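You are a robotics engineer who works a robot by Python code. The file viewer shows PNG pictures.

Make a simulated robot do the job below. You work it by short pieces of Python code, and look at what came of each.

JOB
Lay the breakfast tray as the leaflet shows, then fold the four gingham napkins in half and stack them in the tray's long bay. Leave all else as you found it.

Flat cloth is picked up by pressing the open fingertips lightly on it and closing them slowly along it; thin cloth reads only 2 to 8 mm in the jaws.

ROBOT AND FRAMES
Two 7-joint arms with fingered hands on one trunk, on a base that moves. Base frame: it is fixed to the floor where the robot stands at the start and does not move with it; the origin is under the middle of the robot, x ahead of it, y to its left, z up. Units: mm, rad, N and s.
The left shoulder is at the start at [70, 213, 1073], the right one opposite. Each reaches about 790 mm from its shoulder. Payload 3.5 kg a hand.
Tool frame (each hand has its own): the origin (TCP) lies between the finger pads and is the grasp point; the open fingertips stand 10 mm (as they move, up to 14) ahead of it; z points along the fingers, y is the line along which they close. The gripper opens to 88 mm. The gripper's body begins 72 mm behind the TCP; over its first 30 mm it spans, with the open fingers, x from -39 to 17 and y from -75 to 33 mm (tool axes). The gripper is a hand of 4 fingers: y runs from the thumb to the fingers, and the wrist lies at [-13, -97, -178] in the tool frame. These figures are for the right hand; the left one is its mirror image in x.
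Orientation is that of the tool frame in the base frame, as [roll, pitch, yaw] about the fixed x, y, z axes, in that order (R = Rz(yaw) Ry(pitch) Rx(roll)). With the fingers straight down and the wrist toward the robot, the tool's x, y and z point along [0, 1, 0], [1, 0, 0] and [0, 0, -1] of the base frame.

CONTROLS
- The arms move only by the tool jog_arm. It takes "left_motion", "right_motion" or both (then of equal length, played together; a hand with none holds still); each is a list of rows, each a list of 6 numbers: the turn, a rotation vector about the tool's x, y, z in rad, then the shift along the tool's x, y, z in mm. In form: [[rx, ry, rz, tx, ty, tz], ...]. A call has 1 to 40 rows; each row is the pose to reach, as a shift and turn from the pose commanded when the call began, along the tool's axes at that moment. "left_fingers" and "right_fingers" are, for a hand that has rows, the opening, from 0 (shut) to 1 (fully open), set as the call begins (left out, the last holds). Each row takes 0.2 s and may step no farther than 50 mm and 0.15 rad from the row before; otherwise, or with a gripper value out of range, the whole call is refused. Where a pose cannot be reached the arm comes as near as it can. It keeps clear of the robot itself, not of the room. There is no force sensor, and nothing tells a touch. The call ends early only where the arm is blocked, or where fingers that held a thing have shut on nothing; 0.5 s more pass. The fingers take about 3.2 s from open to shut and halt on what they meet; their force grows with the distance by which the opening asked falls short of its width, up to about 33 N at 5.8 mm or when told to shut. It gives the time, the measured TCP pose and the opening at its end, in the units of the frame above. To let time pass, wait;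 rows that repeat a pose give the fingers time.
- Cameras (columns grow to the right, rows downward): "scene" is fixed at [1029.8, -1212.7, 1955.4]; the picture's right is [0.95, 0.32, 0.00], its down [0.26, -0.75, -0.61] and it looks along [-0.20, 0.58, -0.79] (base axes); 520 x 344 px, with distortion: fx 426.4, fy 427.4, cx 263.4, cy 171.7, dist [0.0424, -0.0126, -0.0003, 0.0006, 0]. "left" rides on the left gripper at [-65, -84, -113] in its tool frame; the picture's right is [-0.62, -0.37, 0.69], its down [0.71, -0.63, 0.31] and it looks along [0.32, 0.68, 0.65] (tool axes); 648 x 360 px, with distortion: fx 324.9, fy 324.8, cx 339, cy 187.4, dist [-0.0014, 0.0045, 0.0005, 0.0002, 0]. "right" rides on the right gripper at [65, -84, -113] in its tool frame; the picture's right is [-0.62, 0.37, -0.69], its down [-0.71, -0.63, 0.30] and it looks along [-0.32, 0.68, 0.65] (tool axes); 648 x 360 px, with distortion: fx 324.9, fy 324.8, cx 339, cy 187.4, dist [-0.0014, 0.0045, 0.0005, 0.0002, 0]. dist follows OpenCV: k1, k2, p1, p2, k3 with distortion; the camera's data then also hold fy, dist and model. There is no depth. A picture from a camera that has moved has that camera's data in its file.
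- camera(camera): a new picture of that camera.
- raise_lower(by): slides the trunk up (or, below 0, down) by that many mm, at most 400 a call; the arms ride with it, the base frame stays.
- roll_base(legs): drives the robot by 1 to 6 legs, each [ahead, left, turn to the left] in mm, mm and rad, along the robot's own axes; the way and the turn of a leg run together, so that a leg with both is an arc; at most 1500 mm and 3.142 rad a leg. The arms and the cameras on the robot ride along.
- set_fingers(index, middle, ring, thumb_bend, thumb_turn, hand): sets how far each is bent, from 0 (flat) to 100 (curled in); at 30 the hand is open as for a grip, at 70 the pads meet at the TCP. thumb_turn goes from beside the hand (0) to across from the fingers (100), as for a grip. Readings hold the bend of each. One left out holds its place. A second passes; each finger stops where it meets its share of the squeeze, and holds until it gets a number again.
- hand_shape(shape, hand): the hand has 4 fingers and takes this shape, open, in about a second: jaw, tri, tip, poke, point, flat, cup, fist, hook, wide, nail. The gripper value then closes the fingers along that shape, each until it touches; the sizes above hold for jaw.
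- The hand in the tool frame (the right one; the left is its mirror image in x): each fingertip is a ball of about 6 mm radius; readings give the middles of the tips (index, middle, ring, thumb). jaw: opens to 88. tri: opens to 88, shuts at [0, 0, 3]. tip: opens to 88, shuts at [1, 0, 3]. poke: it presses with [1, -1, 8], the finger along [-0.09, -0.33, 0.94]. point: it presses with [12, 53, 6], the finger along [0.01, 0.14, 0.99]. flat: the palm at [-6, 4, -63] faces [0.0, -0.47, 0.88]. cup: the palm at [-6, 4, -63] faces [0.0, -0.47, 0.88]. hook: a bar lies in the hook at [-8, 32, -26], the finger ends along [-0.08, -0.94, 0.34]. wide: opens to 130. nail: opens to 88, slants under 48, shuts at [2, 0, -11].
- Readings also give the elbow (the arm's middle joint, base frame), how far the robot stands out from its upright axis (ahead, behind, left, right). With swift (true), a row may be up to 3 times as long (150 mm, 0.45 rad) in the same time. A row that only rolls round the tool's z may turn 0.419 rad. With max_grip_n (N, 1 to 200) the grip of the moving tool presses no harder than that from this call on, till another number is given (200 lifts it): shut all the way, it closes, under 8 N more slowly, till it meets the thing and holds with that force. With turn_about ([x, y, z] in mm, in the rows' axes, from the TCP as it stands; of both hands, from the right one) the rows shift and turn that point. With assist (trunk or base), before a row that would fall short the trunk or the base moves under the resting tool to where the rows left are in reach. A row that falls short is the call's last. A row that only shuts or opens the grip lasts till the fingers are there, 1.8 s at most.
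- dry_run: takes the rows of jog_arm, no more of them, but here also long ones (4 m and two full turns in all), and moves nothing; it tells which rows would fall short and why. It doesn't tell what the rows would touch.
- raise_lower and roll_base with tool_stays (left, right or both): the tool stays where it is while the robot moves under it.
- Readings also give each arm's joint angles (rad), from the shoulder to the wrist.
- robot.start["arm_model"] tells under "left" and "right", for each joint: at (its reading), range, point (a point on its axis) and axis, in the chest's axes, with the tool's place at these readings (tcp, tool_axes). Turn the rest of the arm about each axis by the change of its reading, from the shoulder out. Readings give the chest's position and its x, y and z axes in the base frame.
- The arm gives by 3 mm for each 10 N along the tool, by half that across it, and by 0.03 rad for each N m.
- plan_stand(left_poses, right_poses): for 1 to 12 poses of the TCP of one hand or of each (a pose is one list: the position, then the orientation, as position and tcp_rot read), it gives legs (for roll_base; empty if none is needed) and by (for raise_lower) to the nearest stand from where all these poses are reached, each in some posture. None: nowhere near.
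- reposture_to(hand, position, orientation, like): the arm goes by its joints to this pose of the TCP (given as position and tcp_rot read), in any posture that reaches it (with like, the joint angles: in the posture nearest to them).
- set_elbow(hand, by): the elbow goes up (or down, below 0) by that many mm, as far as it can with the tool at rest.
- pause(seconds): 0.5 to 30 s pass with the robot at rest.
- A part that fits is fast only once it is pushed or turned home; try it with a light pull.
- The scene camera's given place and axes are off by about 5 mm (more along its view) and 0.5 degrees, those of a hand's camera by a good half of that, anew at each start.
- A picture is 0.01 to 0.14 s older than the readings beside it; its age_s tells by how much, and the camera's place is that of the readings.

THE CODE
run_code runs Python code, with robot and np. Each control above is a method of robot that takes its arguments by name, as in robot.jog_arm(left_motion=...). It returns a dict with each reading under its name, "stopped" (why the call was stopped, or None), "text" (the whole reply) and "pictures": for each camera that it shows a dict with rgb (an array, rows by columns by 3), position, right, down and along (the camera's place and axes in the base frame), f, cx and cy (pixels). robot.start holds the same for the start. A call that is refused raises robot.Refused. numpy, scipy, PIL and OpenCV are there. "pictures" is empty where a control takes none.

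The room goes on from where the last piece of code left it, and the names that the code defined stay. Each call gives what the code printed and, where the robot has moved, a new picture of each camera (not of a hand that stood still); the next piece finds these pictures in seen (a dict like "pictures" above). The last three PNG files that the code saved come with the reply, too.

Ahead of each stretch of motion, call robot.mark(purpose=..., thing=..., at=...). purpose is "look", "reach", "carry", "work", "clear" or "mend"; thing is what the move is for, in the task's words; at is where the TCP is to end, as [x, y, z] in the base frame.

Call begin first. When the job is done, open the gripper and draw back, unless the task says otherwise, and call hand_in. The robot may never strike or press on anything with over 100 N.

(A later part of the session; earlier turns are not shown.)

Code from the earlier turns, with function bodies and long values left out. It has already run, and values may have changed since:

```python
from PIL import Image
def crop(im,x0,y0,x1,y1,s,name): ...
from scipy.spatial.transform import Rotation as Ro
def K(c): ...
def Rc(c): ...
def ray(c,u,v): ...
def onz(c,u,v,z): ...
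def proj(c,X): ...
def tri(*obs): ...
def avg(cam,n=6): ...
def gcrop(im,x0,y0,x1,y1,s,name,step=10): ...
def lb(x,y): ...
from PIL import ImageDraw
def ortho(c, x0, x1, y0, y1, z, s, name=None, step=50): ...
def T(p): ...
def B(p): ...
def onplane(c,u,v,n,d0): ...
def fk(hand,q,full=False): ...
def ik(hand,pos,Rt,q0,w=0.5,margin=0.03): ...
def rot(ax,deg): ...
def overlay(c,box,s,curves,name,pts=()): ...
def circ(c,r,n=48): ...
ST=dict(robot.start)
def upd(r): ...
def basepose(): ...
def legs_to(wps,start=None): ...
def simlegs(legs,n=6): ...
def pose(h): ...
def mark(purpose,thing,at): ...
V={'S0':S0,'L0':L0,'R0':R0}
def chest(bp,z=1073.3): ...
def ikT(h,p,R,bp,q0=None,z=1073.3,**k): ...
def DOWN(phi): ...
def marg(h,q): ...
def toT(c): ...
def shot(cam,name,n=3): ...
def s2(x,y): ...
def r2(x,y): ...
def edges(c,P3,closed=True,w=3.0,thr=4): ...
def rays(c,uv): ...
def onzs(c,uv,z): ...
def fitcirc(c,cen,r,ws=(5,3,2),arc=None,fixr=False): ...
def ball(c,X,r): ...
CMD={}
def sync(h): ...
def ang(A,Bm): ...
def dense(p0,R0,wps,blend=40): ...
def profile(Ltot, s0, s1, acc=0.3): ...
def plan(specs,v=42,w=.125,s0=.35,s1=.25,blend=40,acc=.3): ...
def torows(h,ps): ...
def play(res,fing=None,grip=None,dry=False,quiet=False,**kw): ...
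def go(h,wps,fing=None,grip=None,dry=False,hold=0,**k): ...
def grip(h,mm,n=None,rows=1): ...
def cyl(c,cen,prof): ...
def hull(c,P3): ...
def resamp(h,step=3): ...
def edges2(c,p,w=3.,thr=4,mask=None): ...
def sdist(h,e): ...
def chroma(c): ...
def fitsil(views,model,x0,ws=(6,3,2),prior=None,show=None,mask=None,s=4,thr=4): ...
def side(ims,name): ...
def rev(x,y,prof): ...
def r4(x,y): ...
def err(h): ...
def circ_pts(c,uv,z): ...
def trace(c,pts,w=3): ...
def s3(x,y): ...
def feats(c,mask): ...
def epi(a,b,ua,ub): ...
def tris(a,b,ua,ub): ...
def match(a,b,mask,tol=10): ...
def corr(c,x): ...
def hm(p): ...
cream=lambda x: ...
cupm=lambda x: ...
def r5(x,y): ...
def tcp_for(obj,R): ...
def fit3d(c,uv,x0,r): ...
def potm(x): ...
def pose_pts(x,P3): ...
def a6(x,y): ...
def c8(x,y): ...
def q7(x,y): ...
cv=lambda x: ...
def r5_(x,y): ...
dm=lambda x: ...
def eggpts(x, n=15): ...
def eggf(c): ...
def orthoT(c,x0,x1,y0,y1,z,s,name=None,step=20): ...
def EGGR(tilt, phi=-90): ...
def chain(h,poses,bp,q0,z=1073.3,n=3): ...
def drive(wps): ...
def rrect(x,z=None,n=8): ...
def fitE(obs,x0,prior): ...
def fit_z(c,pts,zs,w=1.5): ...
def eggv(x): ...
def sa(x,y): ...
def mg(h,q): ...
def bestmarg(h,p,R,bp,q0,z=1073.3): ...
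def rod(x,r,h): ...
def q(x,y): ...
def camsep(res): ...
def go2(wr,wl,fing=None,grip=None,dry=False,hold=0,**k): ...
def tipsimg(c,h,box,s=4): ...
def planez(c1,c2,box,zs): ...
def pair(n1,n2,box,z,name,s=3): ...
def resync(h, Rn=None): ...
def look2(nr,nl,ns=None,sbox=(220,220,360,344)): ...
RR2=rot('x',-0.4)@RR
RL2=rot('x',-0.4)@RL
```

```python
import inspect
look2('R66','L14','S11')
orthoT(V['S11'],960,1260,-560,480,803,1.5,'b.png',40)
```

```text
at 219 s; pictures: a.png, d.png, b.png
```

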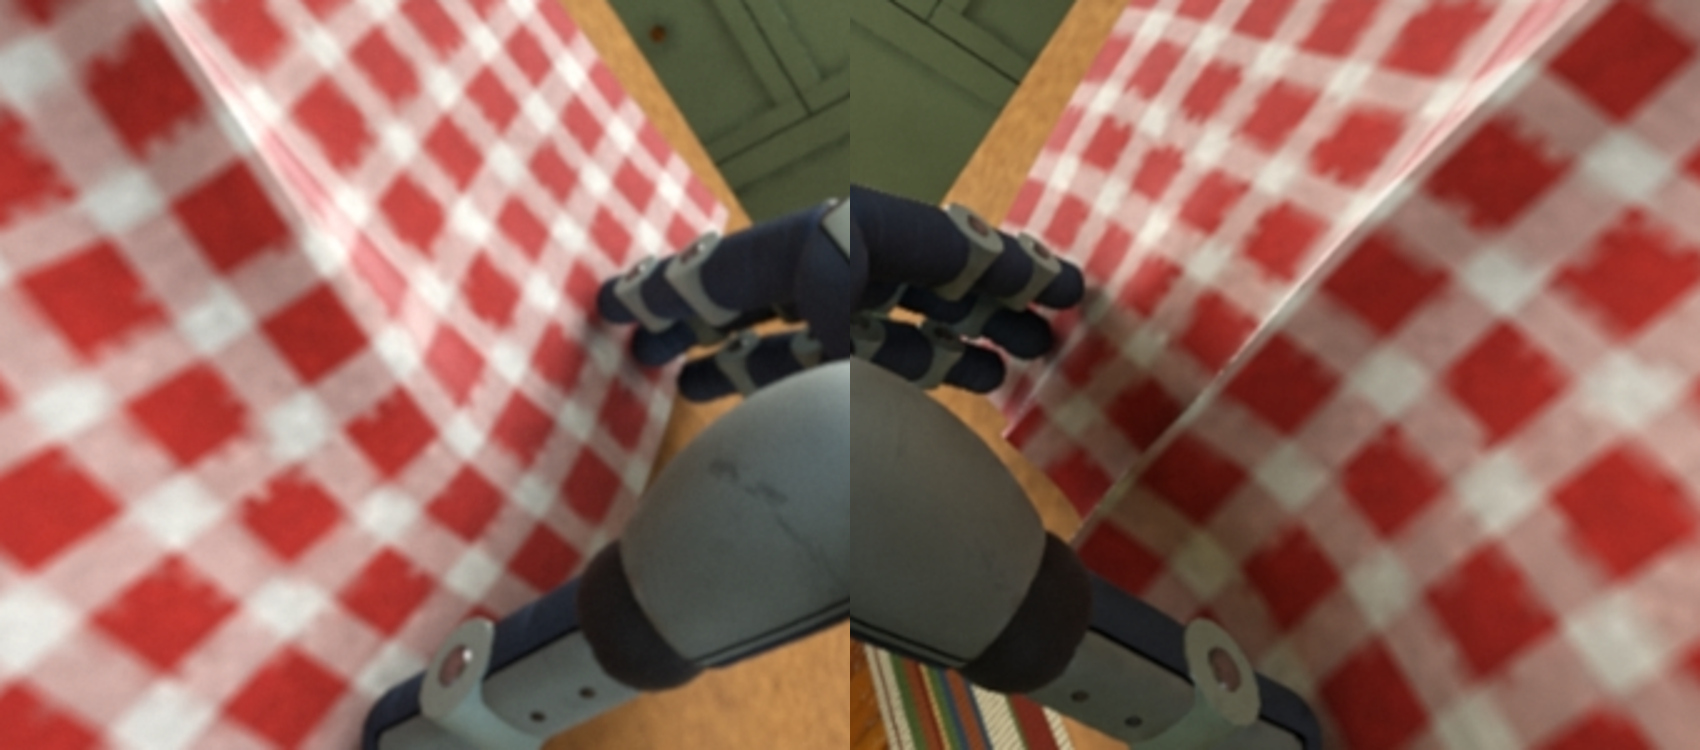

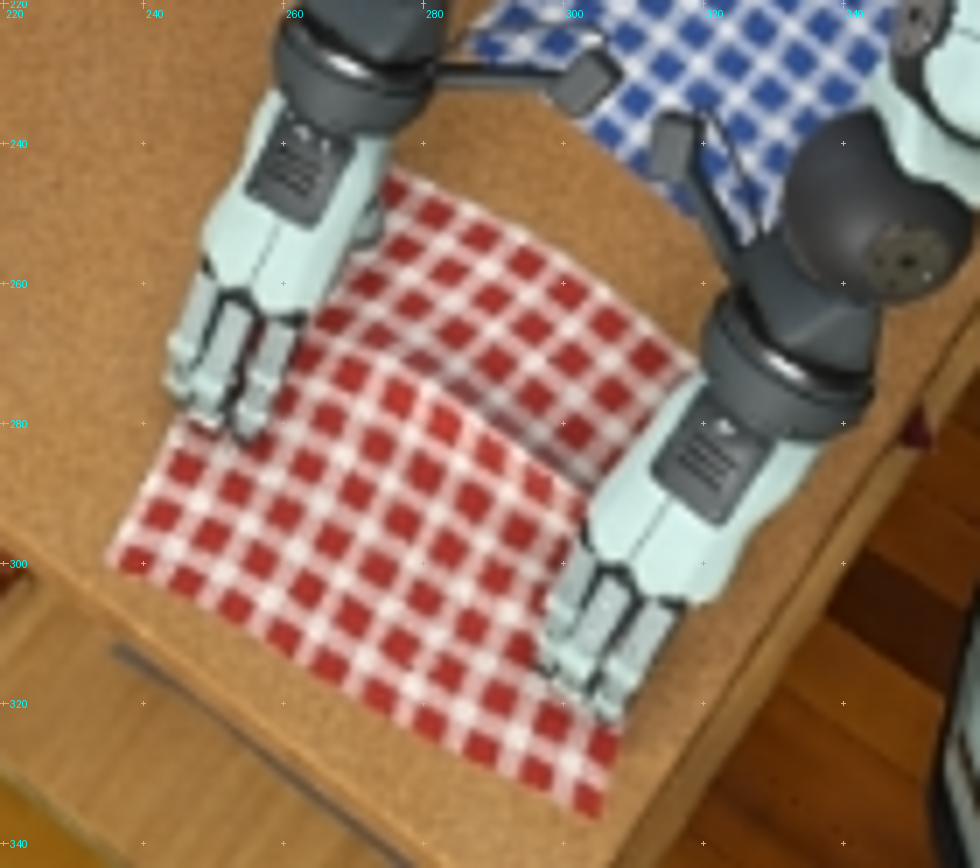

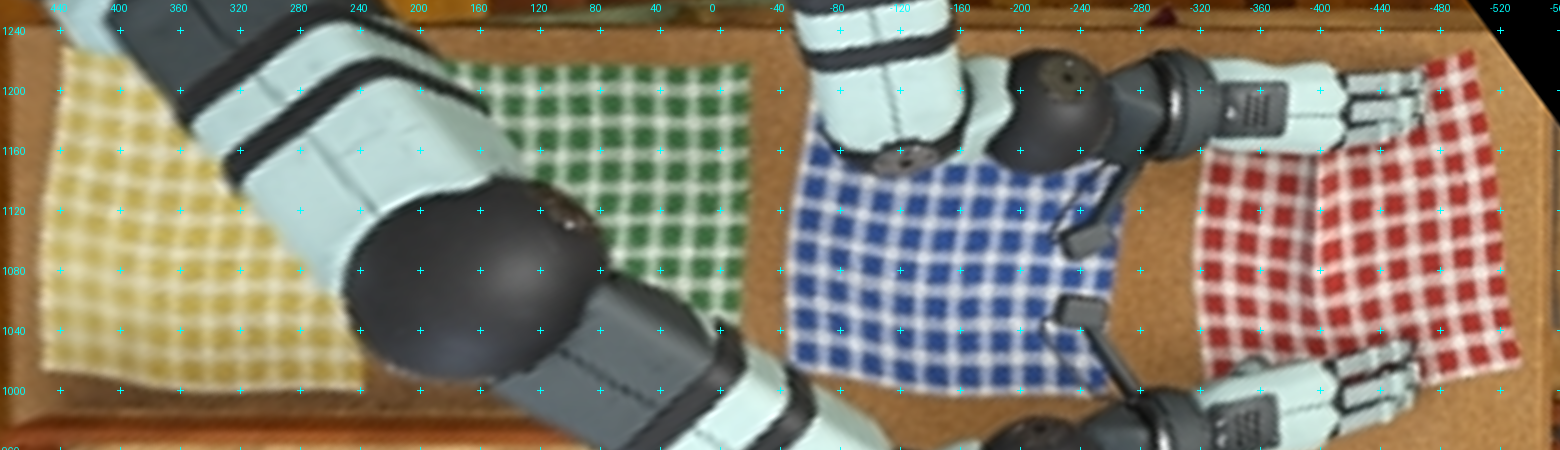

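```python
def tips(h):
    p,R=pose(h);return p+np.array(ST[h+'_fingertips'])@R.T
for h in('right','left'):
    print(h,pose(h)[0],'\n',pose(h)[1].round(4),'\n',tips(h).round(1), 'CMD',CMD[h][0])
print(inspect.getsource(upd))
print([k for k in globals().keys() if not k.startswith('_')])
print(robot.start['text'][:3000])
```

```text
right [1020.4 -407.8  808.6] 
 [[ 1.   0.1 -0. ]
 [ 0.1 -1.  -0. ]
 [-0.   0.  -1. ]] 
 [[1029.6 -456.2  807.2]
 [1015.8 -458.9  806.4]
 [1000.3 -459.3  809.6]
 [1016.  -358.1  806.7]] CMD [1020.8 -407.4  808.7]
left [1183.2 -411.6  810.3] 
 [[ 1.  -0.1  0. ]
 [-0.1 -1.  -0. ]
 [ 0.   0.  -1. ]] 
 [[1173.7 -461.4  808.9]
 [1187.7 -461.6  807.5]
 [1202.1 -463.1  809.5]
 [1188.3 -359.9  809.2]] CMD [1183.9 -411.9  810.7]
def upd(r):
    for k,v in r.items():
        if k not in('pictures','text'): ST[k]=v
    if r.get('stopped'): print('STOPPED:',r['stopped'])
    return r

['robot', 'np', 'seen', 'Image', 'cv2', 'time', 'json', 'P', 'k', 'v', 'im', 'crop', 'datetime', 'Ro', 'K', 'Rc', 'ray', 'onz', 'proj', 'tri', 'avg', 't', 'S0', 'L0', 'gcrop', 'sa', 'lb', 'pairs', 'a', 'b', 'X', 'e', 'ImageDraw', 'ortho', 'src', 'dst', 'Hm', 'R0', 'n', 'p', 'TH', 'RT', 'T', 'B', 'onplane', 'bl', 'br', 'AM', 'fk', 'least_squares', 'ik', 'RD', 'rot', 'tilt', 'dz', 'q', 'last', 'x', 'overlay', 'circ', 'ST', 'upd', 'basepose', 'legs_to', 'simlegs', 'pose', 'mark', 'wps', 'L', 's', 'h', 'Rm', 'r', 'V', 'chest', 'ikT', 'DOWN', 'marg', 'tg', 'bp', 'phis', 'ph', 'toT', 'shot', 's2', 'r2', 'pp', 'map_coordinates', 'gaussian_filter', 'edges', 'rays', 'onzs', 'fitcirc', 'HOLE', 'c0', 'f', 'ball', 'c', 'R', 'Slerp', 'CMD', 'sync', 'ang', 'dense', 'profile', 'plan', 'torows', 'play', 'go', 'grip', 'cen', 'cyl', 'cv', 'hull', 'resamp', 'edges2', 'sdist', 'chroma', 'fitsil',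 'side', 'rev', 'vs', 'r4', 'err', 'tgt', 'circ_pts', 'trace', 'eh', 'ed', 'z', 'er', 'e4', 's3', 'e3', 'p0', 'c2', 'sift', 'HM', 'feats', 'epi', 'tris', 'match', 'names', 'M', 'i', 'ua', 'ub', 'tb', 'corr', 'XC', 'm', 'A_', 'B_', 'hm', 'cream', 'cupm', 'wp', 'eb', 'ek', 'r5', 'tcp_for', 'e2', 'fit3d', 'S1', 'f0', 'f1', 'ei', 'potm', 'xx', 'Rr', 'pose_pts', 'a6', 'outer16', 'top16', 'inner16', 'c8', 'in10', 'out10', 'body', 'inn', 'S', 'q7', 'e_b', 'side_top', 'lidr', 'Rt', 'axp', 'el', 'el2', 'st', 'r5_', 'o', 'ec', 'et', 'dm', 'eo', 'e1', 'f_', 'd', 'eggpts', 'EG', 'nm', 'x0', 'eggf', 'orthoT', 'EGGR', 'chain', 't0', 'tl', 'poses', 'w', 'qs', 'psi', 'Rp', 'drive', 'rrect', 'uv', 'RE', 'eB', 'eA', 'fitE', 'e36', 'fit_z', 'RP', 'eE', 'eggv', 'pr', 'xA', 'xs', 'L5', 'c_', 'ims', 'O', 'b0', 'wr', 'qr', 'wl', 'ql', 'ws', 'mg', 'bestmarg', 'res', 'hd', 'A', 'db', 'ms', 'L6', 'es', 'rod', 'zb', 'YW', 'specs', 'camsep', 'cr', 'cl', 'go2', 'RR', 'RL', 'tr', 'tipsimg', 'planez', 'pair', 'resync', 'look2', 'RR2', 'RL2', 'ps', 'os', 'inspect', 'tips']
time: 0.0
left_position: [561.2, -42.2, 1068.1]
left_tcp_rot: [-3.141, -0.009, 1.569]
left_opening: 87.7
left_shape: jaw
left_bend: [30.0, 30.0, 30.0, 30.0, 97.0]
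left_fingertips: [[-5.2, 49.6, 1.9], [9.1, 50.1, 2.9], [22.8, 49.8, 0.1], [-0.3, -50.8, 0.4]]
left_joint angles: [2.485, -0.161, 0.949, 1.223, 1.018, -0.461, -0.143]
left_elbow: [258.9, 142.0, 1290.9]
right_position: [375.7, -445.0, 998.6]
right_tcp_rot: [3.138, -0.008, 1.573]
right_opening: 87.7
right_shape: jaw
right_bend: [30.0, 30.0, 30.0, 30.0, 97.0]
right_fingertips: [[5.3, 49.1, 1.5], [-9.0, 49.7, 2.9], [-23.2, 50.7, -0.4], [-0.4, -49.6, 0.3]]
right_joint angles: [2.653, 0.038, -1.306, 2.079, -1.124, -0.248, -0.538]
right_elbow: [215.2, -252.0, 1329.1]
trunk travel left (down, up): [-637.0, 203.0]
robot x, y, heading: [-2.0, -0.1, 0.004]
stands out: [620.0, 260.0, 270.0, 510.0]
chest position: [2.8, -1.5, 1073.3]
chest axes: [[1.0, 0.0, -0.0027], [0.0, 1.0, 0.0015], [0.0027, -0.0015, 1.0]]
at 219 s; pictures: none, as the robot has not moved
```

```python
np.set_printoptions(precision=1,suppress=True)
orthoT(V['R66'],980,1140,-550,-320,798.5,4,'t1.png',20);orthoT(V['L14'],1080,1240,-550,-320,803.5,4,'t2.png',20)
I1=Image.open('t1.png');I2=Image.open('t2.png')
W=Image.new('RGB',(I1.width,I1.height*2+6));W.paste(I2,(0,0));W.paste(I1,(0,I1.height+6));W.save('a.png')
side([Image.fromarray(V['R66']['rgb']).resize((972,540)),Image.fromarray(V['L14']['rgb']).resize((972,540))],'b.png')
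```

```text
at 219 s; pictures: t2.png, a.png, b.png
```

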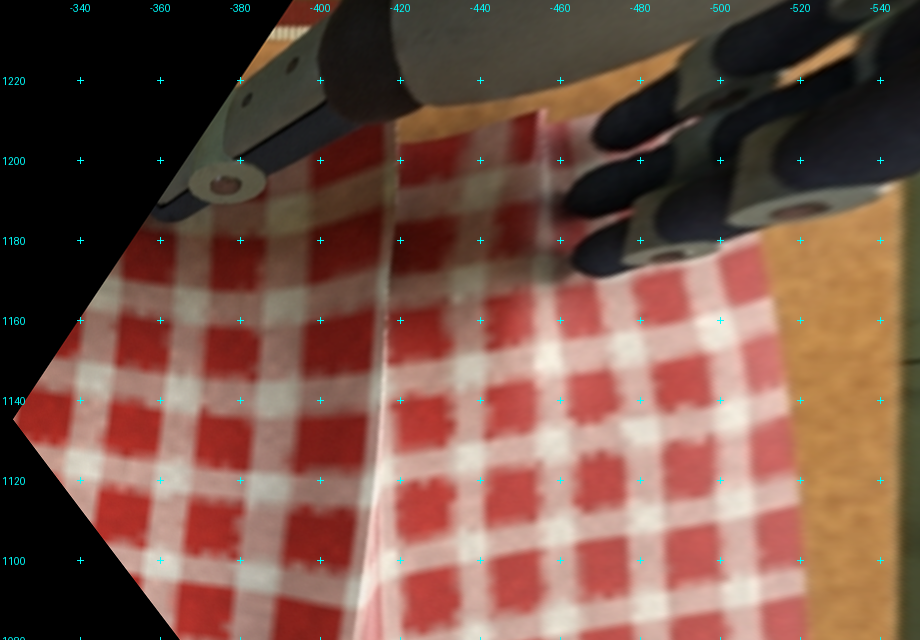

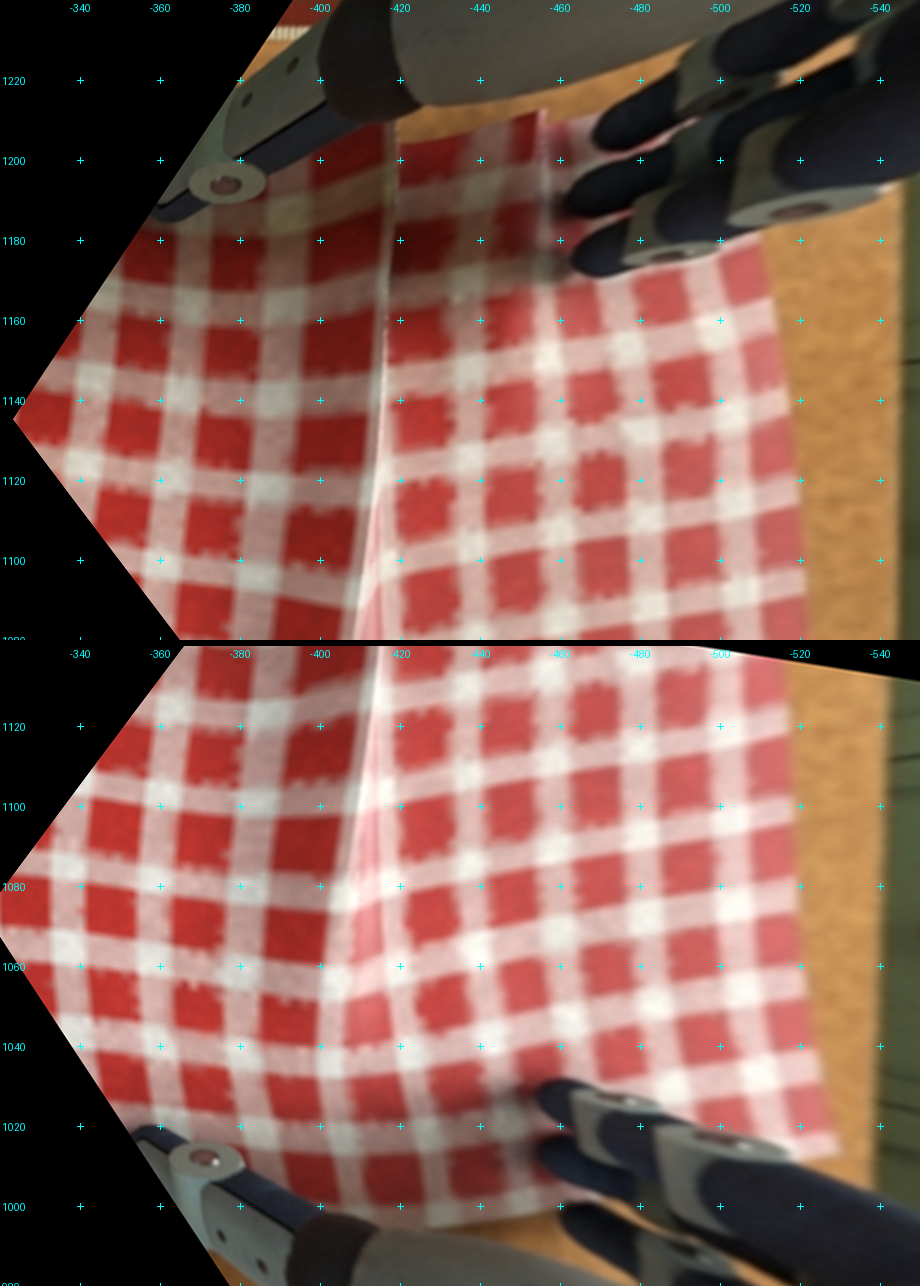

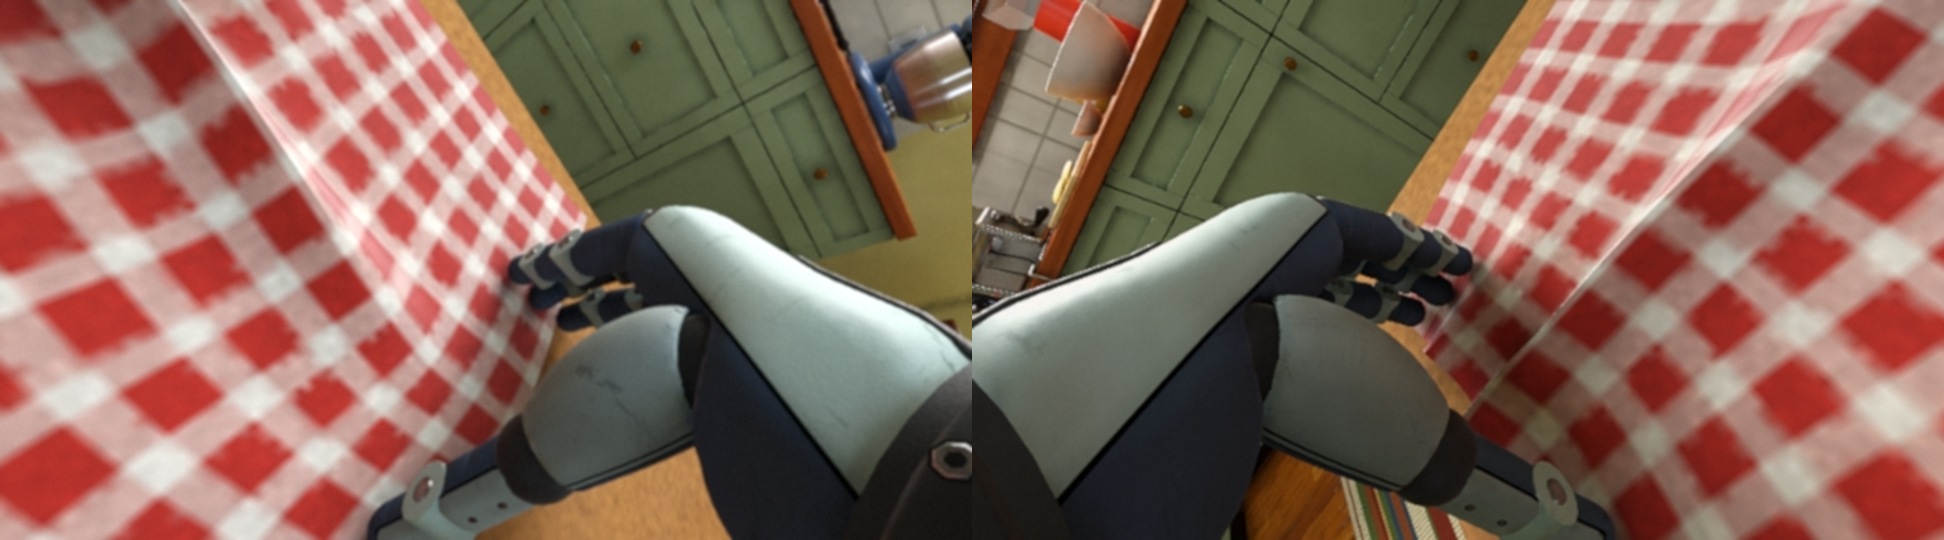

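```python
TIPLOG=[]
def logt():
    for h in('right','left'):
        TIPLOG.append((h,ST[h+'_opening'],np.array(ST[h+'_fingertips']),err(h)))
        print(h,'open',ST[h+'_opening'],'tips z',tips(h)[:,2],'tool',np.array(ST[h+'_fingertips'])[:,1:].T.ravel(),'bend',ST[h+'_bend'])
TH_={'right':np.array([-.2,-50,.8]),'left':np.array([.4,-51.5,.6])}
W={}
for h,phi,z,db in(('right',-85,805.6,18),('left',-95,806.3,30)):
    R=DOWN(phi)@rot('x',-3);t=tips(h)[3].copy();t[2]=z
    p=t-R@TH_[h];W[h]=[(p,R),(p+[0,db,0],R)]
    print(h,p,CMD[h][0])
mark('mend','red napkin',W['right'][1][0])
r1=plan({h:W[h][:1] for h in W},v=3,w=.03);print(len(r1['right']),camsep(r1))
play(r1,None,6);logt()
```

```text
right [1020.5 -407.7  809. ] [1020.8 -407.4  808.7]
left [1183.5 -411.1  809.6] [1183.9 -411.9  810.7]
4 48.584980509914786
right t=219.8 at [1020.7 -407.2  809.6] err [0.1 0.5 0.6] rot err mrad [ 4.5  3.4 -2.8] open 87.5
left t=219.8 at [1183.1 -410.   810.1] err [-0.4  1.   0.5] rot err mrad [11.7 -1.  -2.3] open 80.3
right open 87.5 tips z [809.7 809.5 812.2 806.1] tool [ 48.9  49.1  49.6 -50.    2.2   2.5  -0.2   1.1] bend [30.0, 31.0, 30.0, 30.0, 97.0]
left open 80.3 tips z [810.3 808.4 810.8 807.3] tool [ 50.4  48.4  49.6 -52.    1.8   3.7   1.3   0.7] bend [31.0, 31.0, 30.0, 34.0, 98.0]
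at 220 s; pictures: scene, left
```

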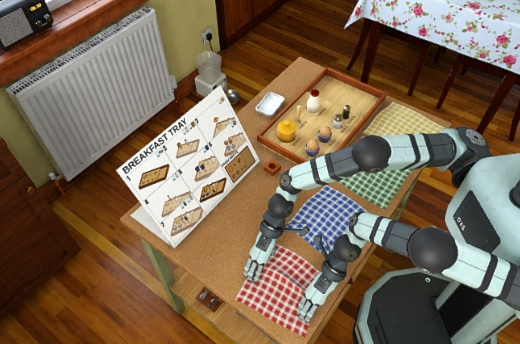

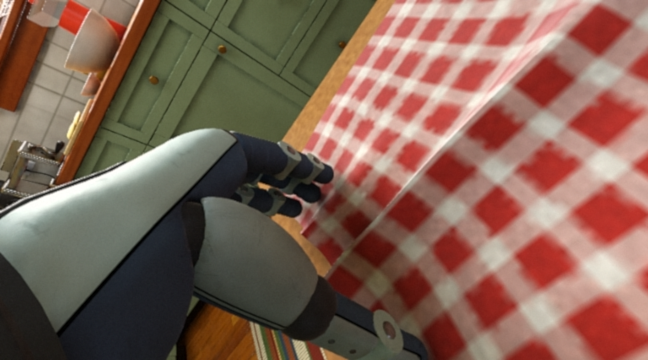

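```python
r1=plan({h:W[h][1:] for h in W},v=4.5,w=.03,s0=.6,s1=.6);print(len(r1['right']),camsep(r1))
play(r1);logt()
def both(n,box=(-550,-290)):
    cr=shot('right','R%d'%n,2);cl=shot('left','L%d'%n,2)
    ar=pose('right')[0][0];al=pose('left')[0][0]
    orthoT(cr,ar-40,ar+120,*box,798.5,3.5,'t1.png',20);orthoT(cl,al-110,al+50,*box,803.5,3.5,'t2.png',20)
    I1=Image.open('t1.png');I2=Image.open('t2.png')
    Wd=Image.new('RGB',(I1.width,I1.height*2+6));Wd.paste(I2,(0,0));Wd.paste(I1,(0,I1.height+6))
    raw=Image.new('RGB',(640,I1.height*2+6));raw.paste(Image.fromarray(cl['rgb'][60:360,240:580]).resize((640,565),Image.BICUBIC),(0,0));raw.paste(Image.fromarray(cr['rgb'][60:360,100:440]).resize((640,565),Image.BICUBIC),(0,I1.height+6))
    side([Wd,raw],'a.png')
    import os;os.remove('t1.png');os.remove('t2.png')
both(70)
```

```text
8 49.08077926719578
right t=224.1 at [1020.2 -389.8  808.9] err [-0.3 -0.  -0.1] rot err mrad [ 3.3  5.3 -3.8] open 78.6
left t=224.1 at [1183.4 -382.5  811.2] err [-0.1 -1.5  1.6] rot err mrad [3.9 1.7 1.7] open 75.8
right open 78.6 tips z [809.1 808.3 811.6 805.8] tool [ 48.9  49.1  49.6 -48.3   2.2   3.   -0.2   0.7] bend [30.0, 30.0, 30.0, 38.0, 98.0]
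left open 75.8 tips z [812.3 811.8 812.3 807.1] tool [ 50.1  49.1  49.6 -43.2   1.3   1.8   1.3   2. ] bend [29.0, 30.0, 30.0, 38.0, 97.0]
at 225 s; pictures: scene, right, left, a.png
```

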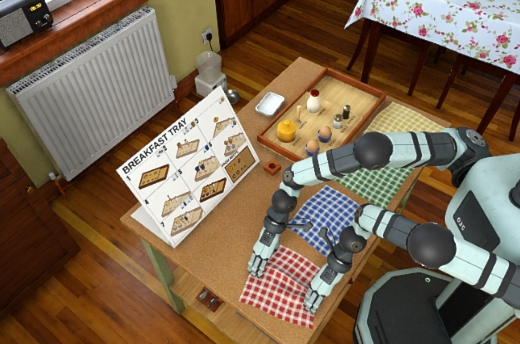

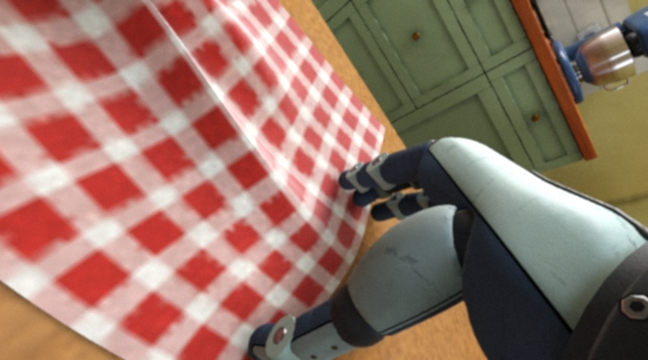

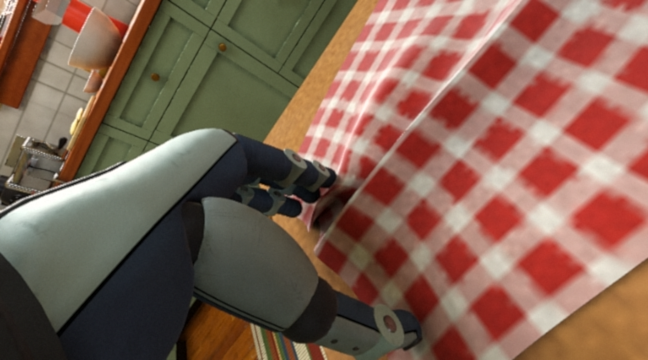

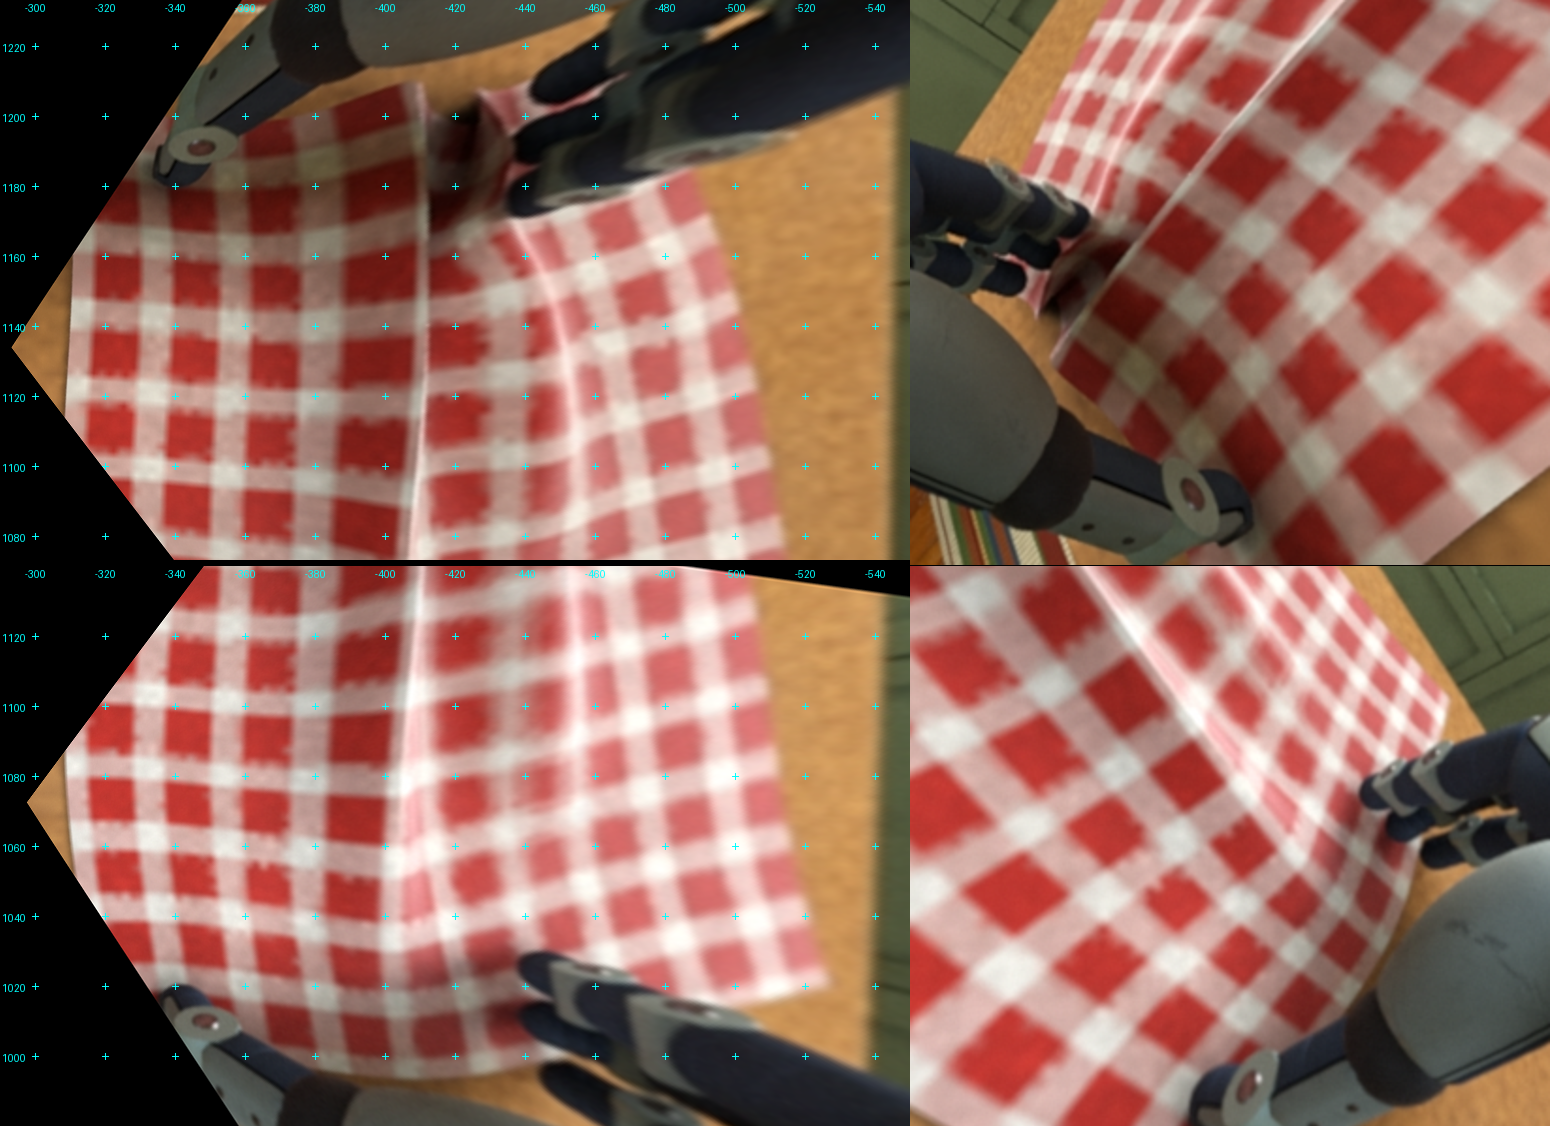

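```python
R=DOWN(-95)@rot('x',.7);t=tips('left')[1].copy();t[2]=806.9;t[1]-=2
p=t-R@np.array([9,50,3.]);print(p,CMD['left'][0])
pr=CMD['right'][0]+[0,-6,9];Rr_=DOWN(-85)@rot('x',-1)
mark('mend','red napkin',p+[0,-42,0])
r1=plan({'left':[(p,R)]},v=3,w=.03)
CM0=dict(CMD);CMD['left']=(p,R);r2=plan({'left':[(p+[0,-42,0],R)]},v=4.5,s0=.6,s1=.6);CMD.update(CM0)
Lr=r1['left']+r2['left'];n=len(Lr)
def lerp(P0,P1,t): return (P0[0]+(P1[0]-P0[0])*t,P0[1]@Ro.from_rotvec(Ro.from_matrix(P0[1].T@P1[1]).as_rotvec()*t).as_matrix())
pu=(CMD['right'][0]+[0,0,9],Rr_)
Rw=[lerp(CMD['right'],pu,min(1,(i+1)/2)) if i<2 else lerp(pu,(np.array([1024,-418,pu[0][2]]),Rr_),(i-1)/(n-2)) for i in range(n)]
res={'right':Rw,'left':Lr};print(n,camsep(res))
play(res,{'right':46,'left':None},6);logt();both(71)
```

```text
[1184.4 -383.8  810.5] [1183.5 -381.1  809.6]
16 47.017646593985006
right t=228.9 at [1023.5 -417.4  816.6] err [-0.5  0.6 -1.4] rot err mrad [-0.3  2.  -4.8] open 46.1
left t=228.9 at [1182.9 -423.6  810.9] err [-1.4  2.2  0.4] rot err mrad [-5.4  2.5 -3.3] open 86.6
right open 46.1 tips z [814.6 813.9 817.6 812.4] tool [ 28.7  29.5  28.8 -29.2   2.5   3.2  -0.4   3.7] bend [49.0, 49.0, 49.0, 49.0, 100.0]
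left open 86.6 tips z [808.5 807.4 809.2 810.9] tool [ 47.9  49.   49.6 -50.    2.1   3.2   1.3   0.3] bend [31.0, 31.0, 30.0, 30.0, 97.0]
at 229 s; pictures: scene, right, left, a.png
```

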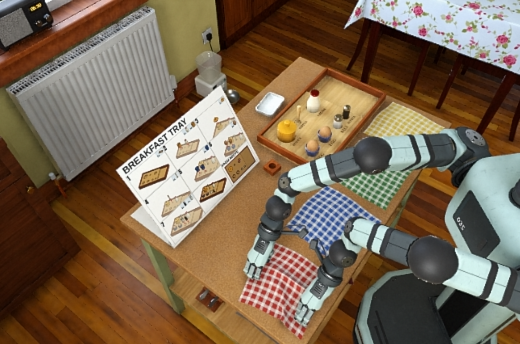

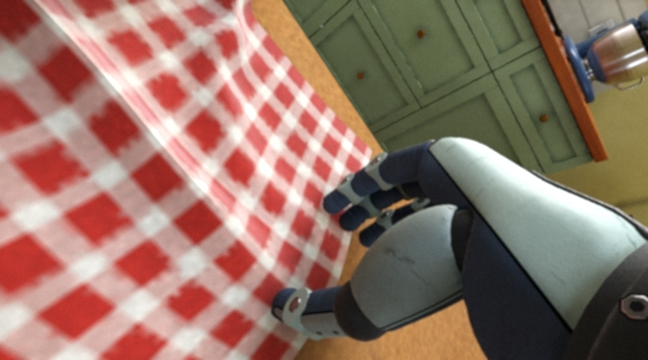

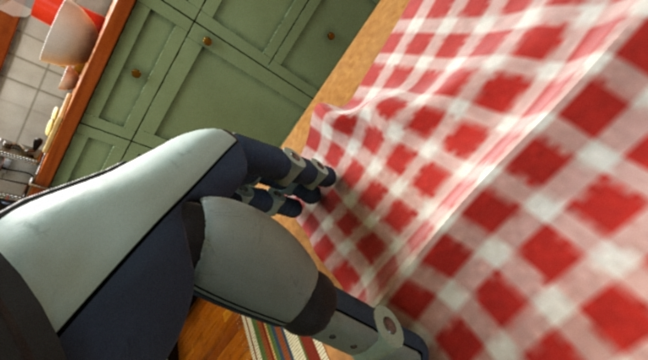

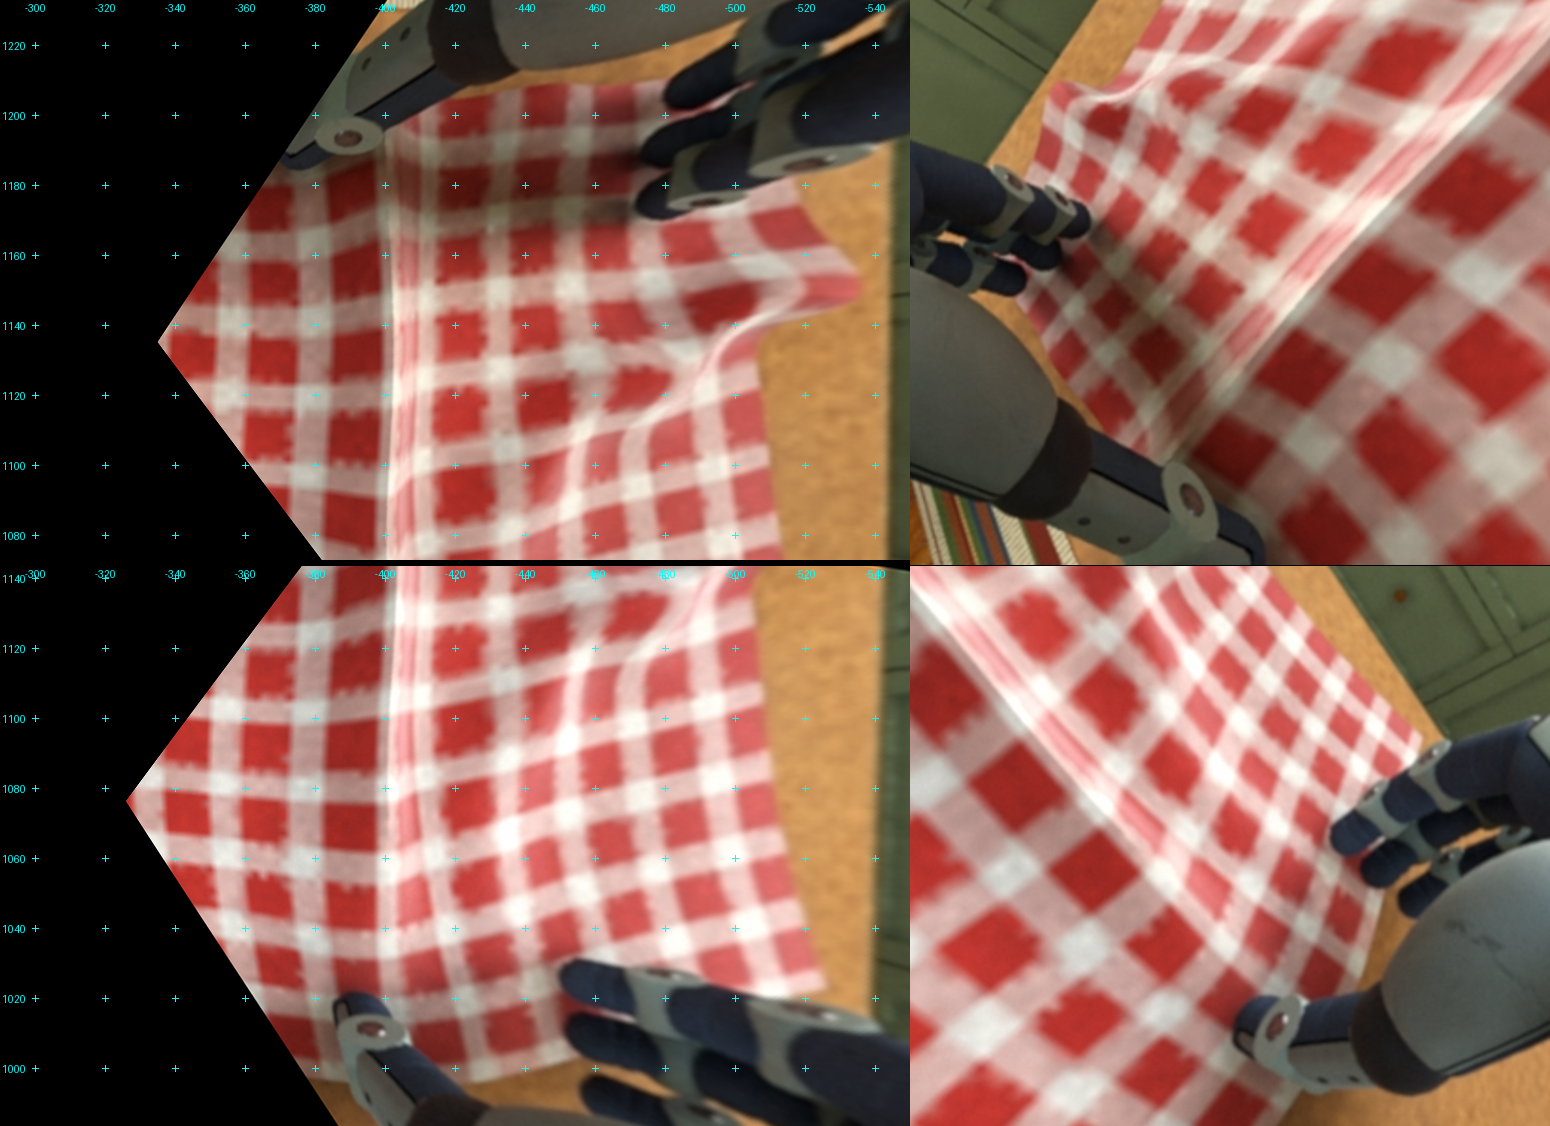

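```python
RRp=DOWN(-85);RLp=DOWN(-95)
PR=np.array([1024,-421.,816]);PL=np.array([1183,-414.,822])
mark('reach','red napkin',PL)
l0=CMD['left'];lu=(l0[0]+[0,0,12],RLp)
Lr=[lerp(l0,lu,.5),lu]+[lerp(lu,(PL,RLp),t) for t in np.linspace(0,1,7)[1:]]
Rw=[lerp(CMD['right'],(PR,RRp),t) for t in np.linspace(0,1,9)[1:]]
res={'right':Rw,'left':Lr};print(camsep(res))
play({h:res[h][:2] for h in res},None,12,quiet=True)
play({h:res[h][2:] for h in res},39,12);logt()
```

```text
45.0082943360791
right t=231.3 at [1022.6 -420.3  814.7] err [-1.4  0.7 -1.3] rot err mrad [ 3.4  2.3 -2.8] open 38.9
left t=231.3 at [1181.8 -413.4  820.1] err [-1.2  0.6 -1.9] rot err mrad [ 8.6 -0.8 -3.3] open 36.2
right open 38.9 tips z [811.3 811.4 813.8 812.7] tool [ 24.5  26.   26.7 -26.3   3.3   3.2   0.8   2.1] bend [52.0, 52.0, 52.0, 52.0, 100.0]
left open 36.2 tips z [817.2 816.7 820.7 818.7] tool [ 23.1  23.9  26.1 -23.1   2.7   3.2  -0.8   1.6] bend [55.0, 54.0, 52.0, 54.0, 100.0]
at 231 s; pictures: scene, right, left
```

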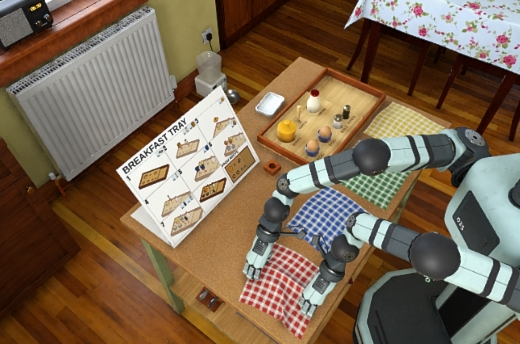

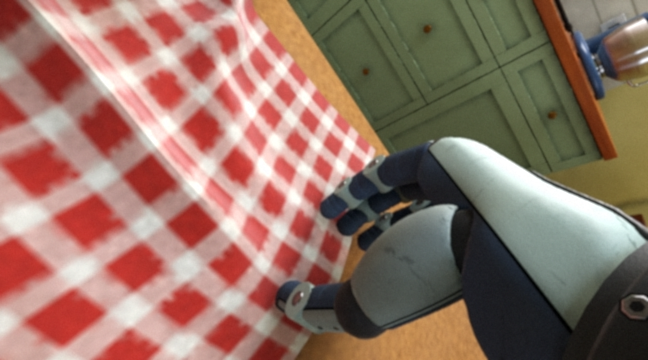

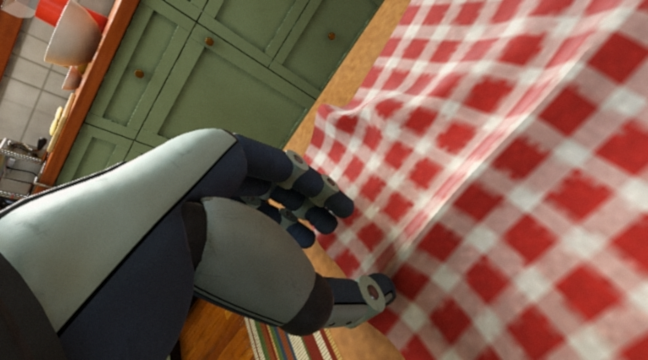

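```python
def fresh():
    r=robot.camera(camera='scene');upd(r)
def both(n,s=5,zr=798.5,zl=803.5,hb=85):
    cr=shot('right','R%d'%n,2);cl=shot('left','L%d'%n,2)
    ims=[]
    for h,c,z,(d0,d1) in(('left',cl,zl,(-70,40)),('right',cr,zr,(-40,70))):
        p=pose(h)[0];box=(p[0]+d0,p[0]+d1,p[1]-hb,p[1]+hb)
        orthoT(c,*box,z,s,'t1.png',20);I=Image.open('t1.png').copy();d=ImageDraw.Draw(I)
        for t in tips(h):
            u,v=(box[3]-t[1])*s,(box[1]-t[0])*s;d.ellipse([u-5,v-5,u+5,v+5],outline=(255,255,0),width=2)
        ims.append(I)
    Hh=ims[0].height
    Wd=Image.new('RGB',(ims[0].width,Hh*2+6));Wd.paste(ims[0],(0,0));Wd.paste(ims[1],(0,Hh+6))
    wv=int(Hh*300/250)
    raw=Image.new('RGB',(wv,Hh*2+6));raw.paste(Image.fromarray(cl['rgb'][110:360,260:560]).resize((wv,Hh),Image.BICUBIC),(0,0));raw.paste(Image.fromarray(cr['rgb'][110:360,120:420]).resize((wv,Hh),Image.BICUBIC),(0,Hh+6))
    side([Wd,raw],'a.png')
    import os;os.remove('t1.png')
fresh();logt();both(72)
```

```text
right open 38.9 tips z [811.3 811.4 813.8 812.7] tool [ 24.5  26.   26.7 -26.3   3.3   3.2   0.8   2.1] bend [52.0, 52.0, 52.0, 52.0, 100.0]
left open 36.2 tips z [817.2 816.7 820.7 818.7] tool [ 23.1  23.9  26.1 -23.1   2.7   3.2  -0.8   1.6] bend [55.0, 54.0, 52.0, 54.0, 100.0]
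at 231 s; pictures: a.png
```

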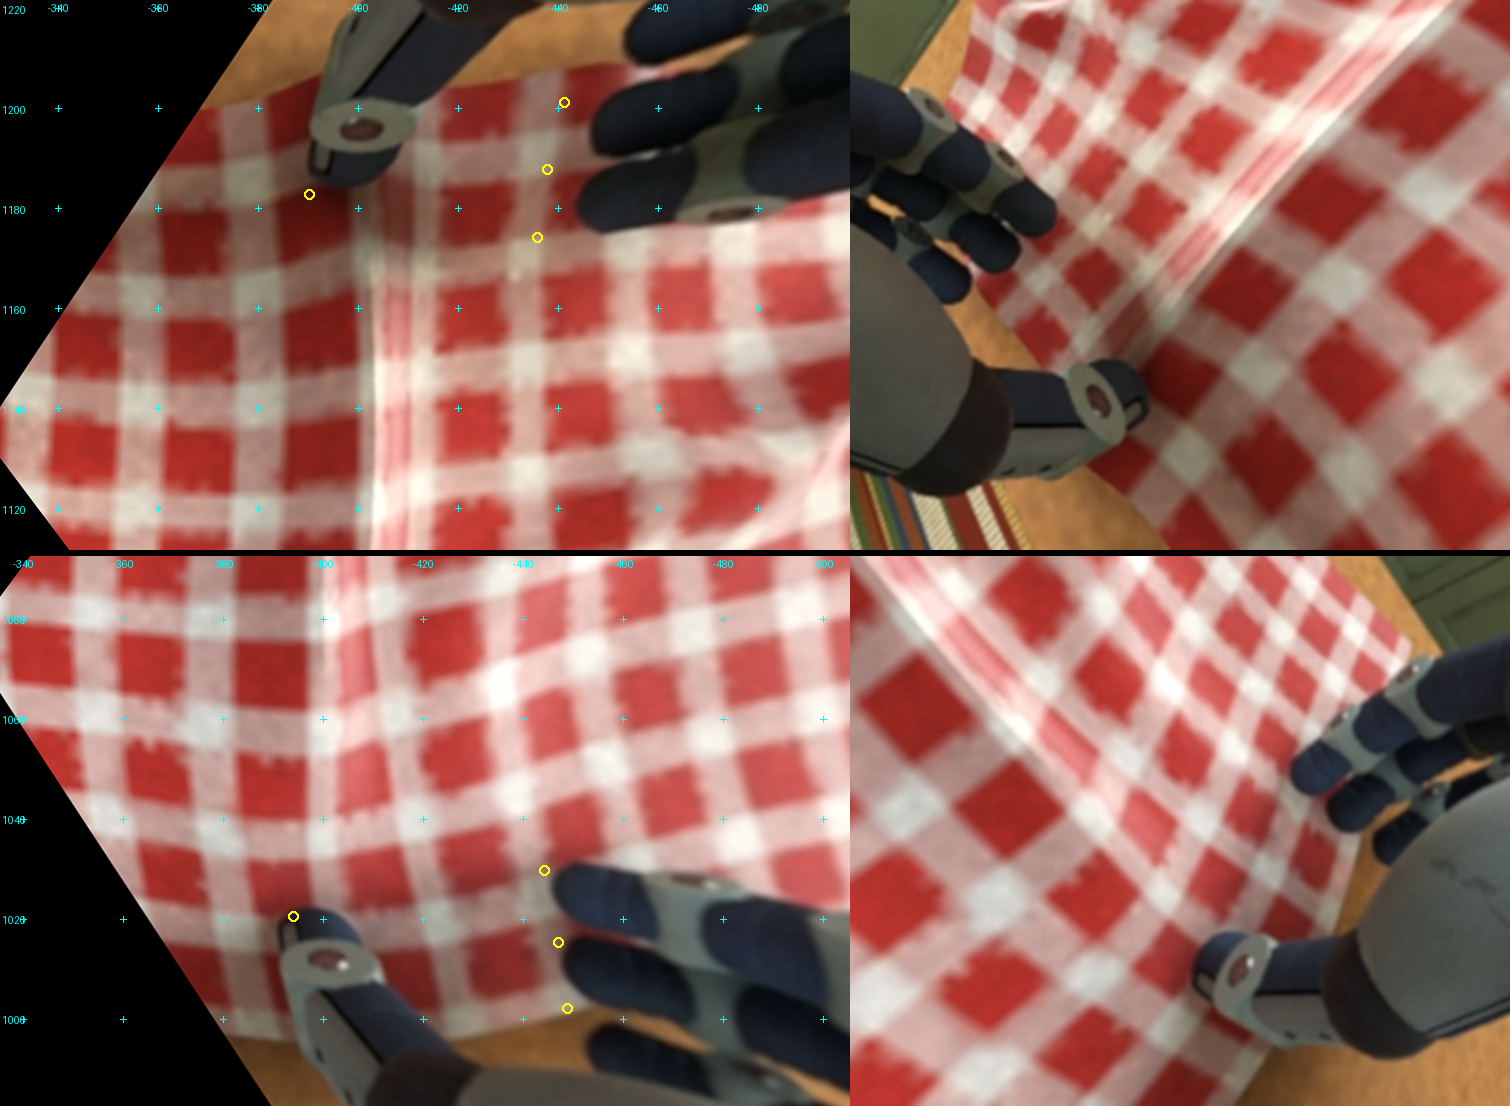

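```python
RRp=DOWN(-85)@rot('x',-.5);RLp=DOWN(-95)@rot('x',-.7)
go2([(np.array([1025,-422.,810.2]),RRp)],[(np.array([1183,-415.,811.2]),RLp)],v=3.5,s0=.8,s1=.3);logt();both(73)
```

```text
right t=232.5 at [1024.4 -421.4  809.9] err [-0.6  0.6 -0.3] rot err mrad [-0.2  4.  -4.8] open 38.9
left t=232.5 at [1181.7 -414.5  810.9] err [-1.3  0.5 -0.3] rot err mrad [ 7.6 -0.7 -2.3] open 39.0
right open 38.9 tips z [806.8 807.  809.4 807.6] tool [ 24.5  26.   26.7 -26.3   3.3   3.2   0.8   2.1] bend [52.0, 52.0, 52.0, 52.0, 100.0]
left open 39.0 tips z [808.6 808.5 811.8 808.7] tool [ 25.2  25.2  26.1 -26.2   2.4   2.5  -0.8   2.1] bend [52.0, 53.0, 52.0, 53.0, 100.0]
at 232 s; pictures: scene, right, left, a.png
```

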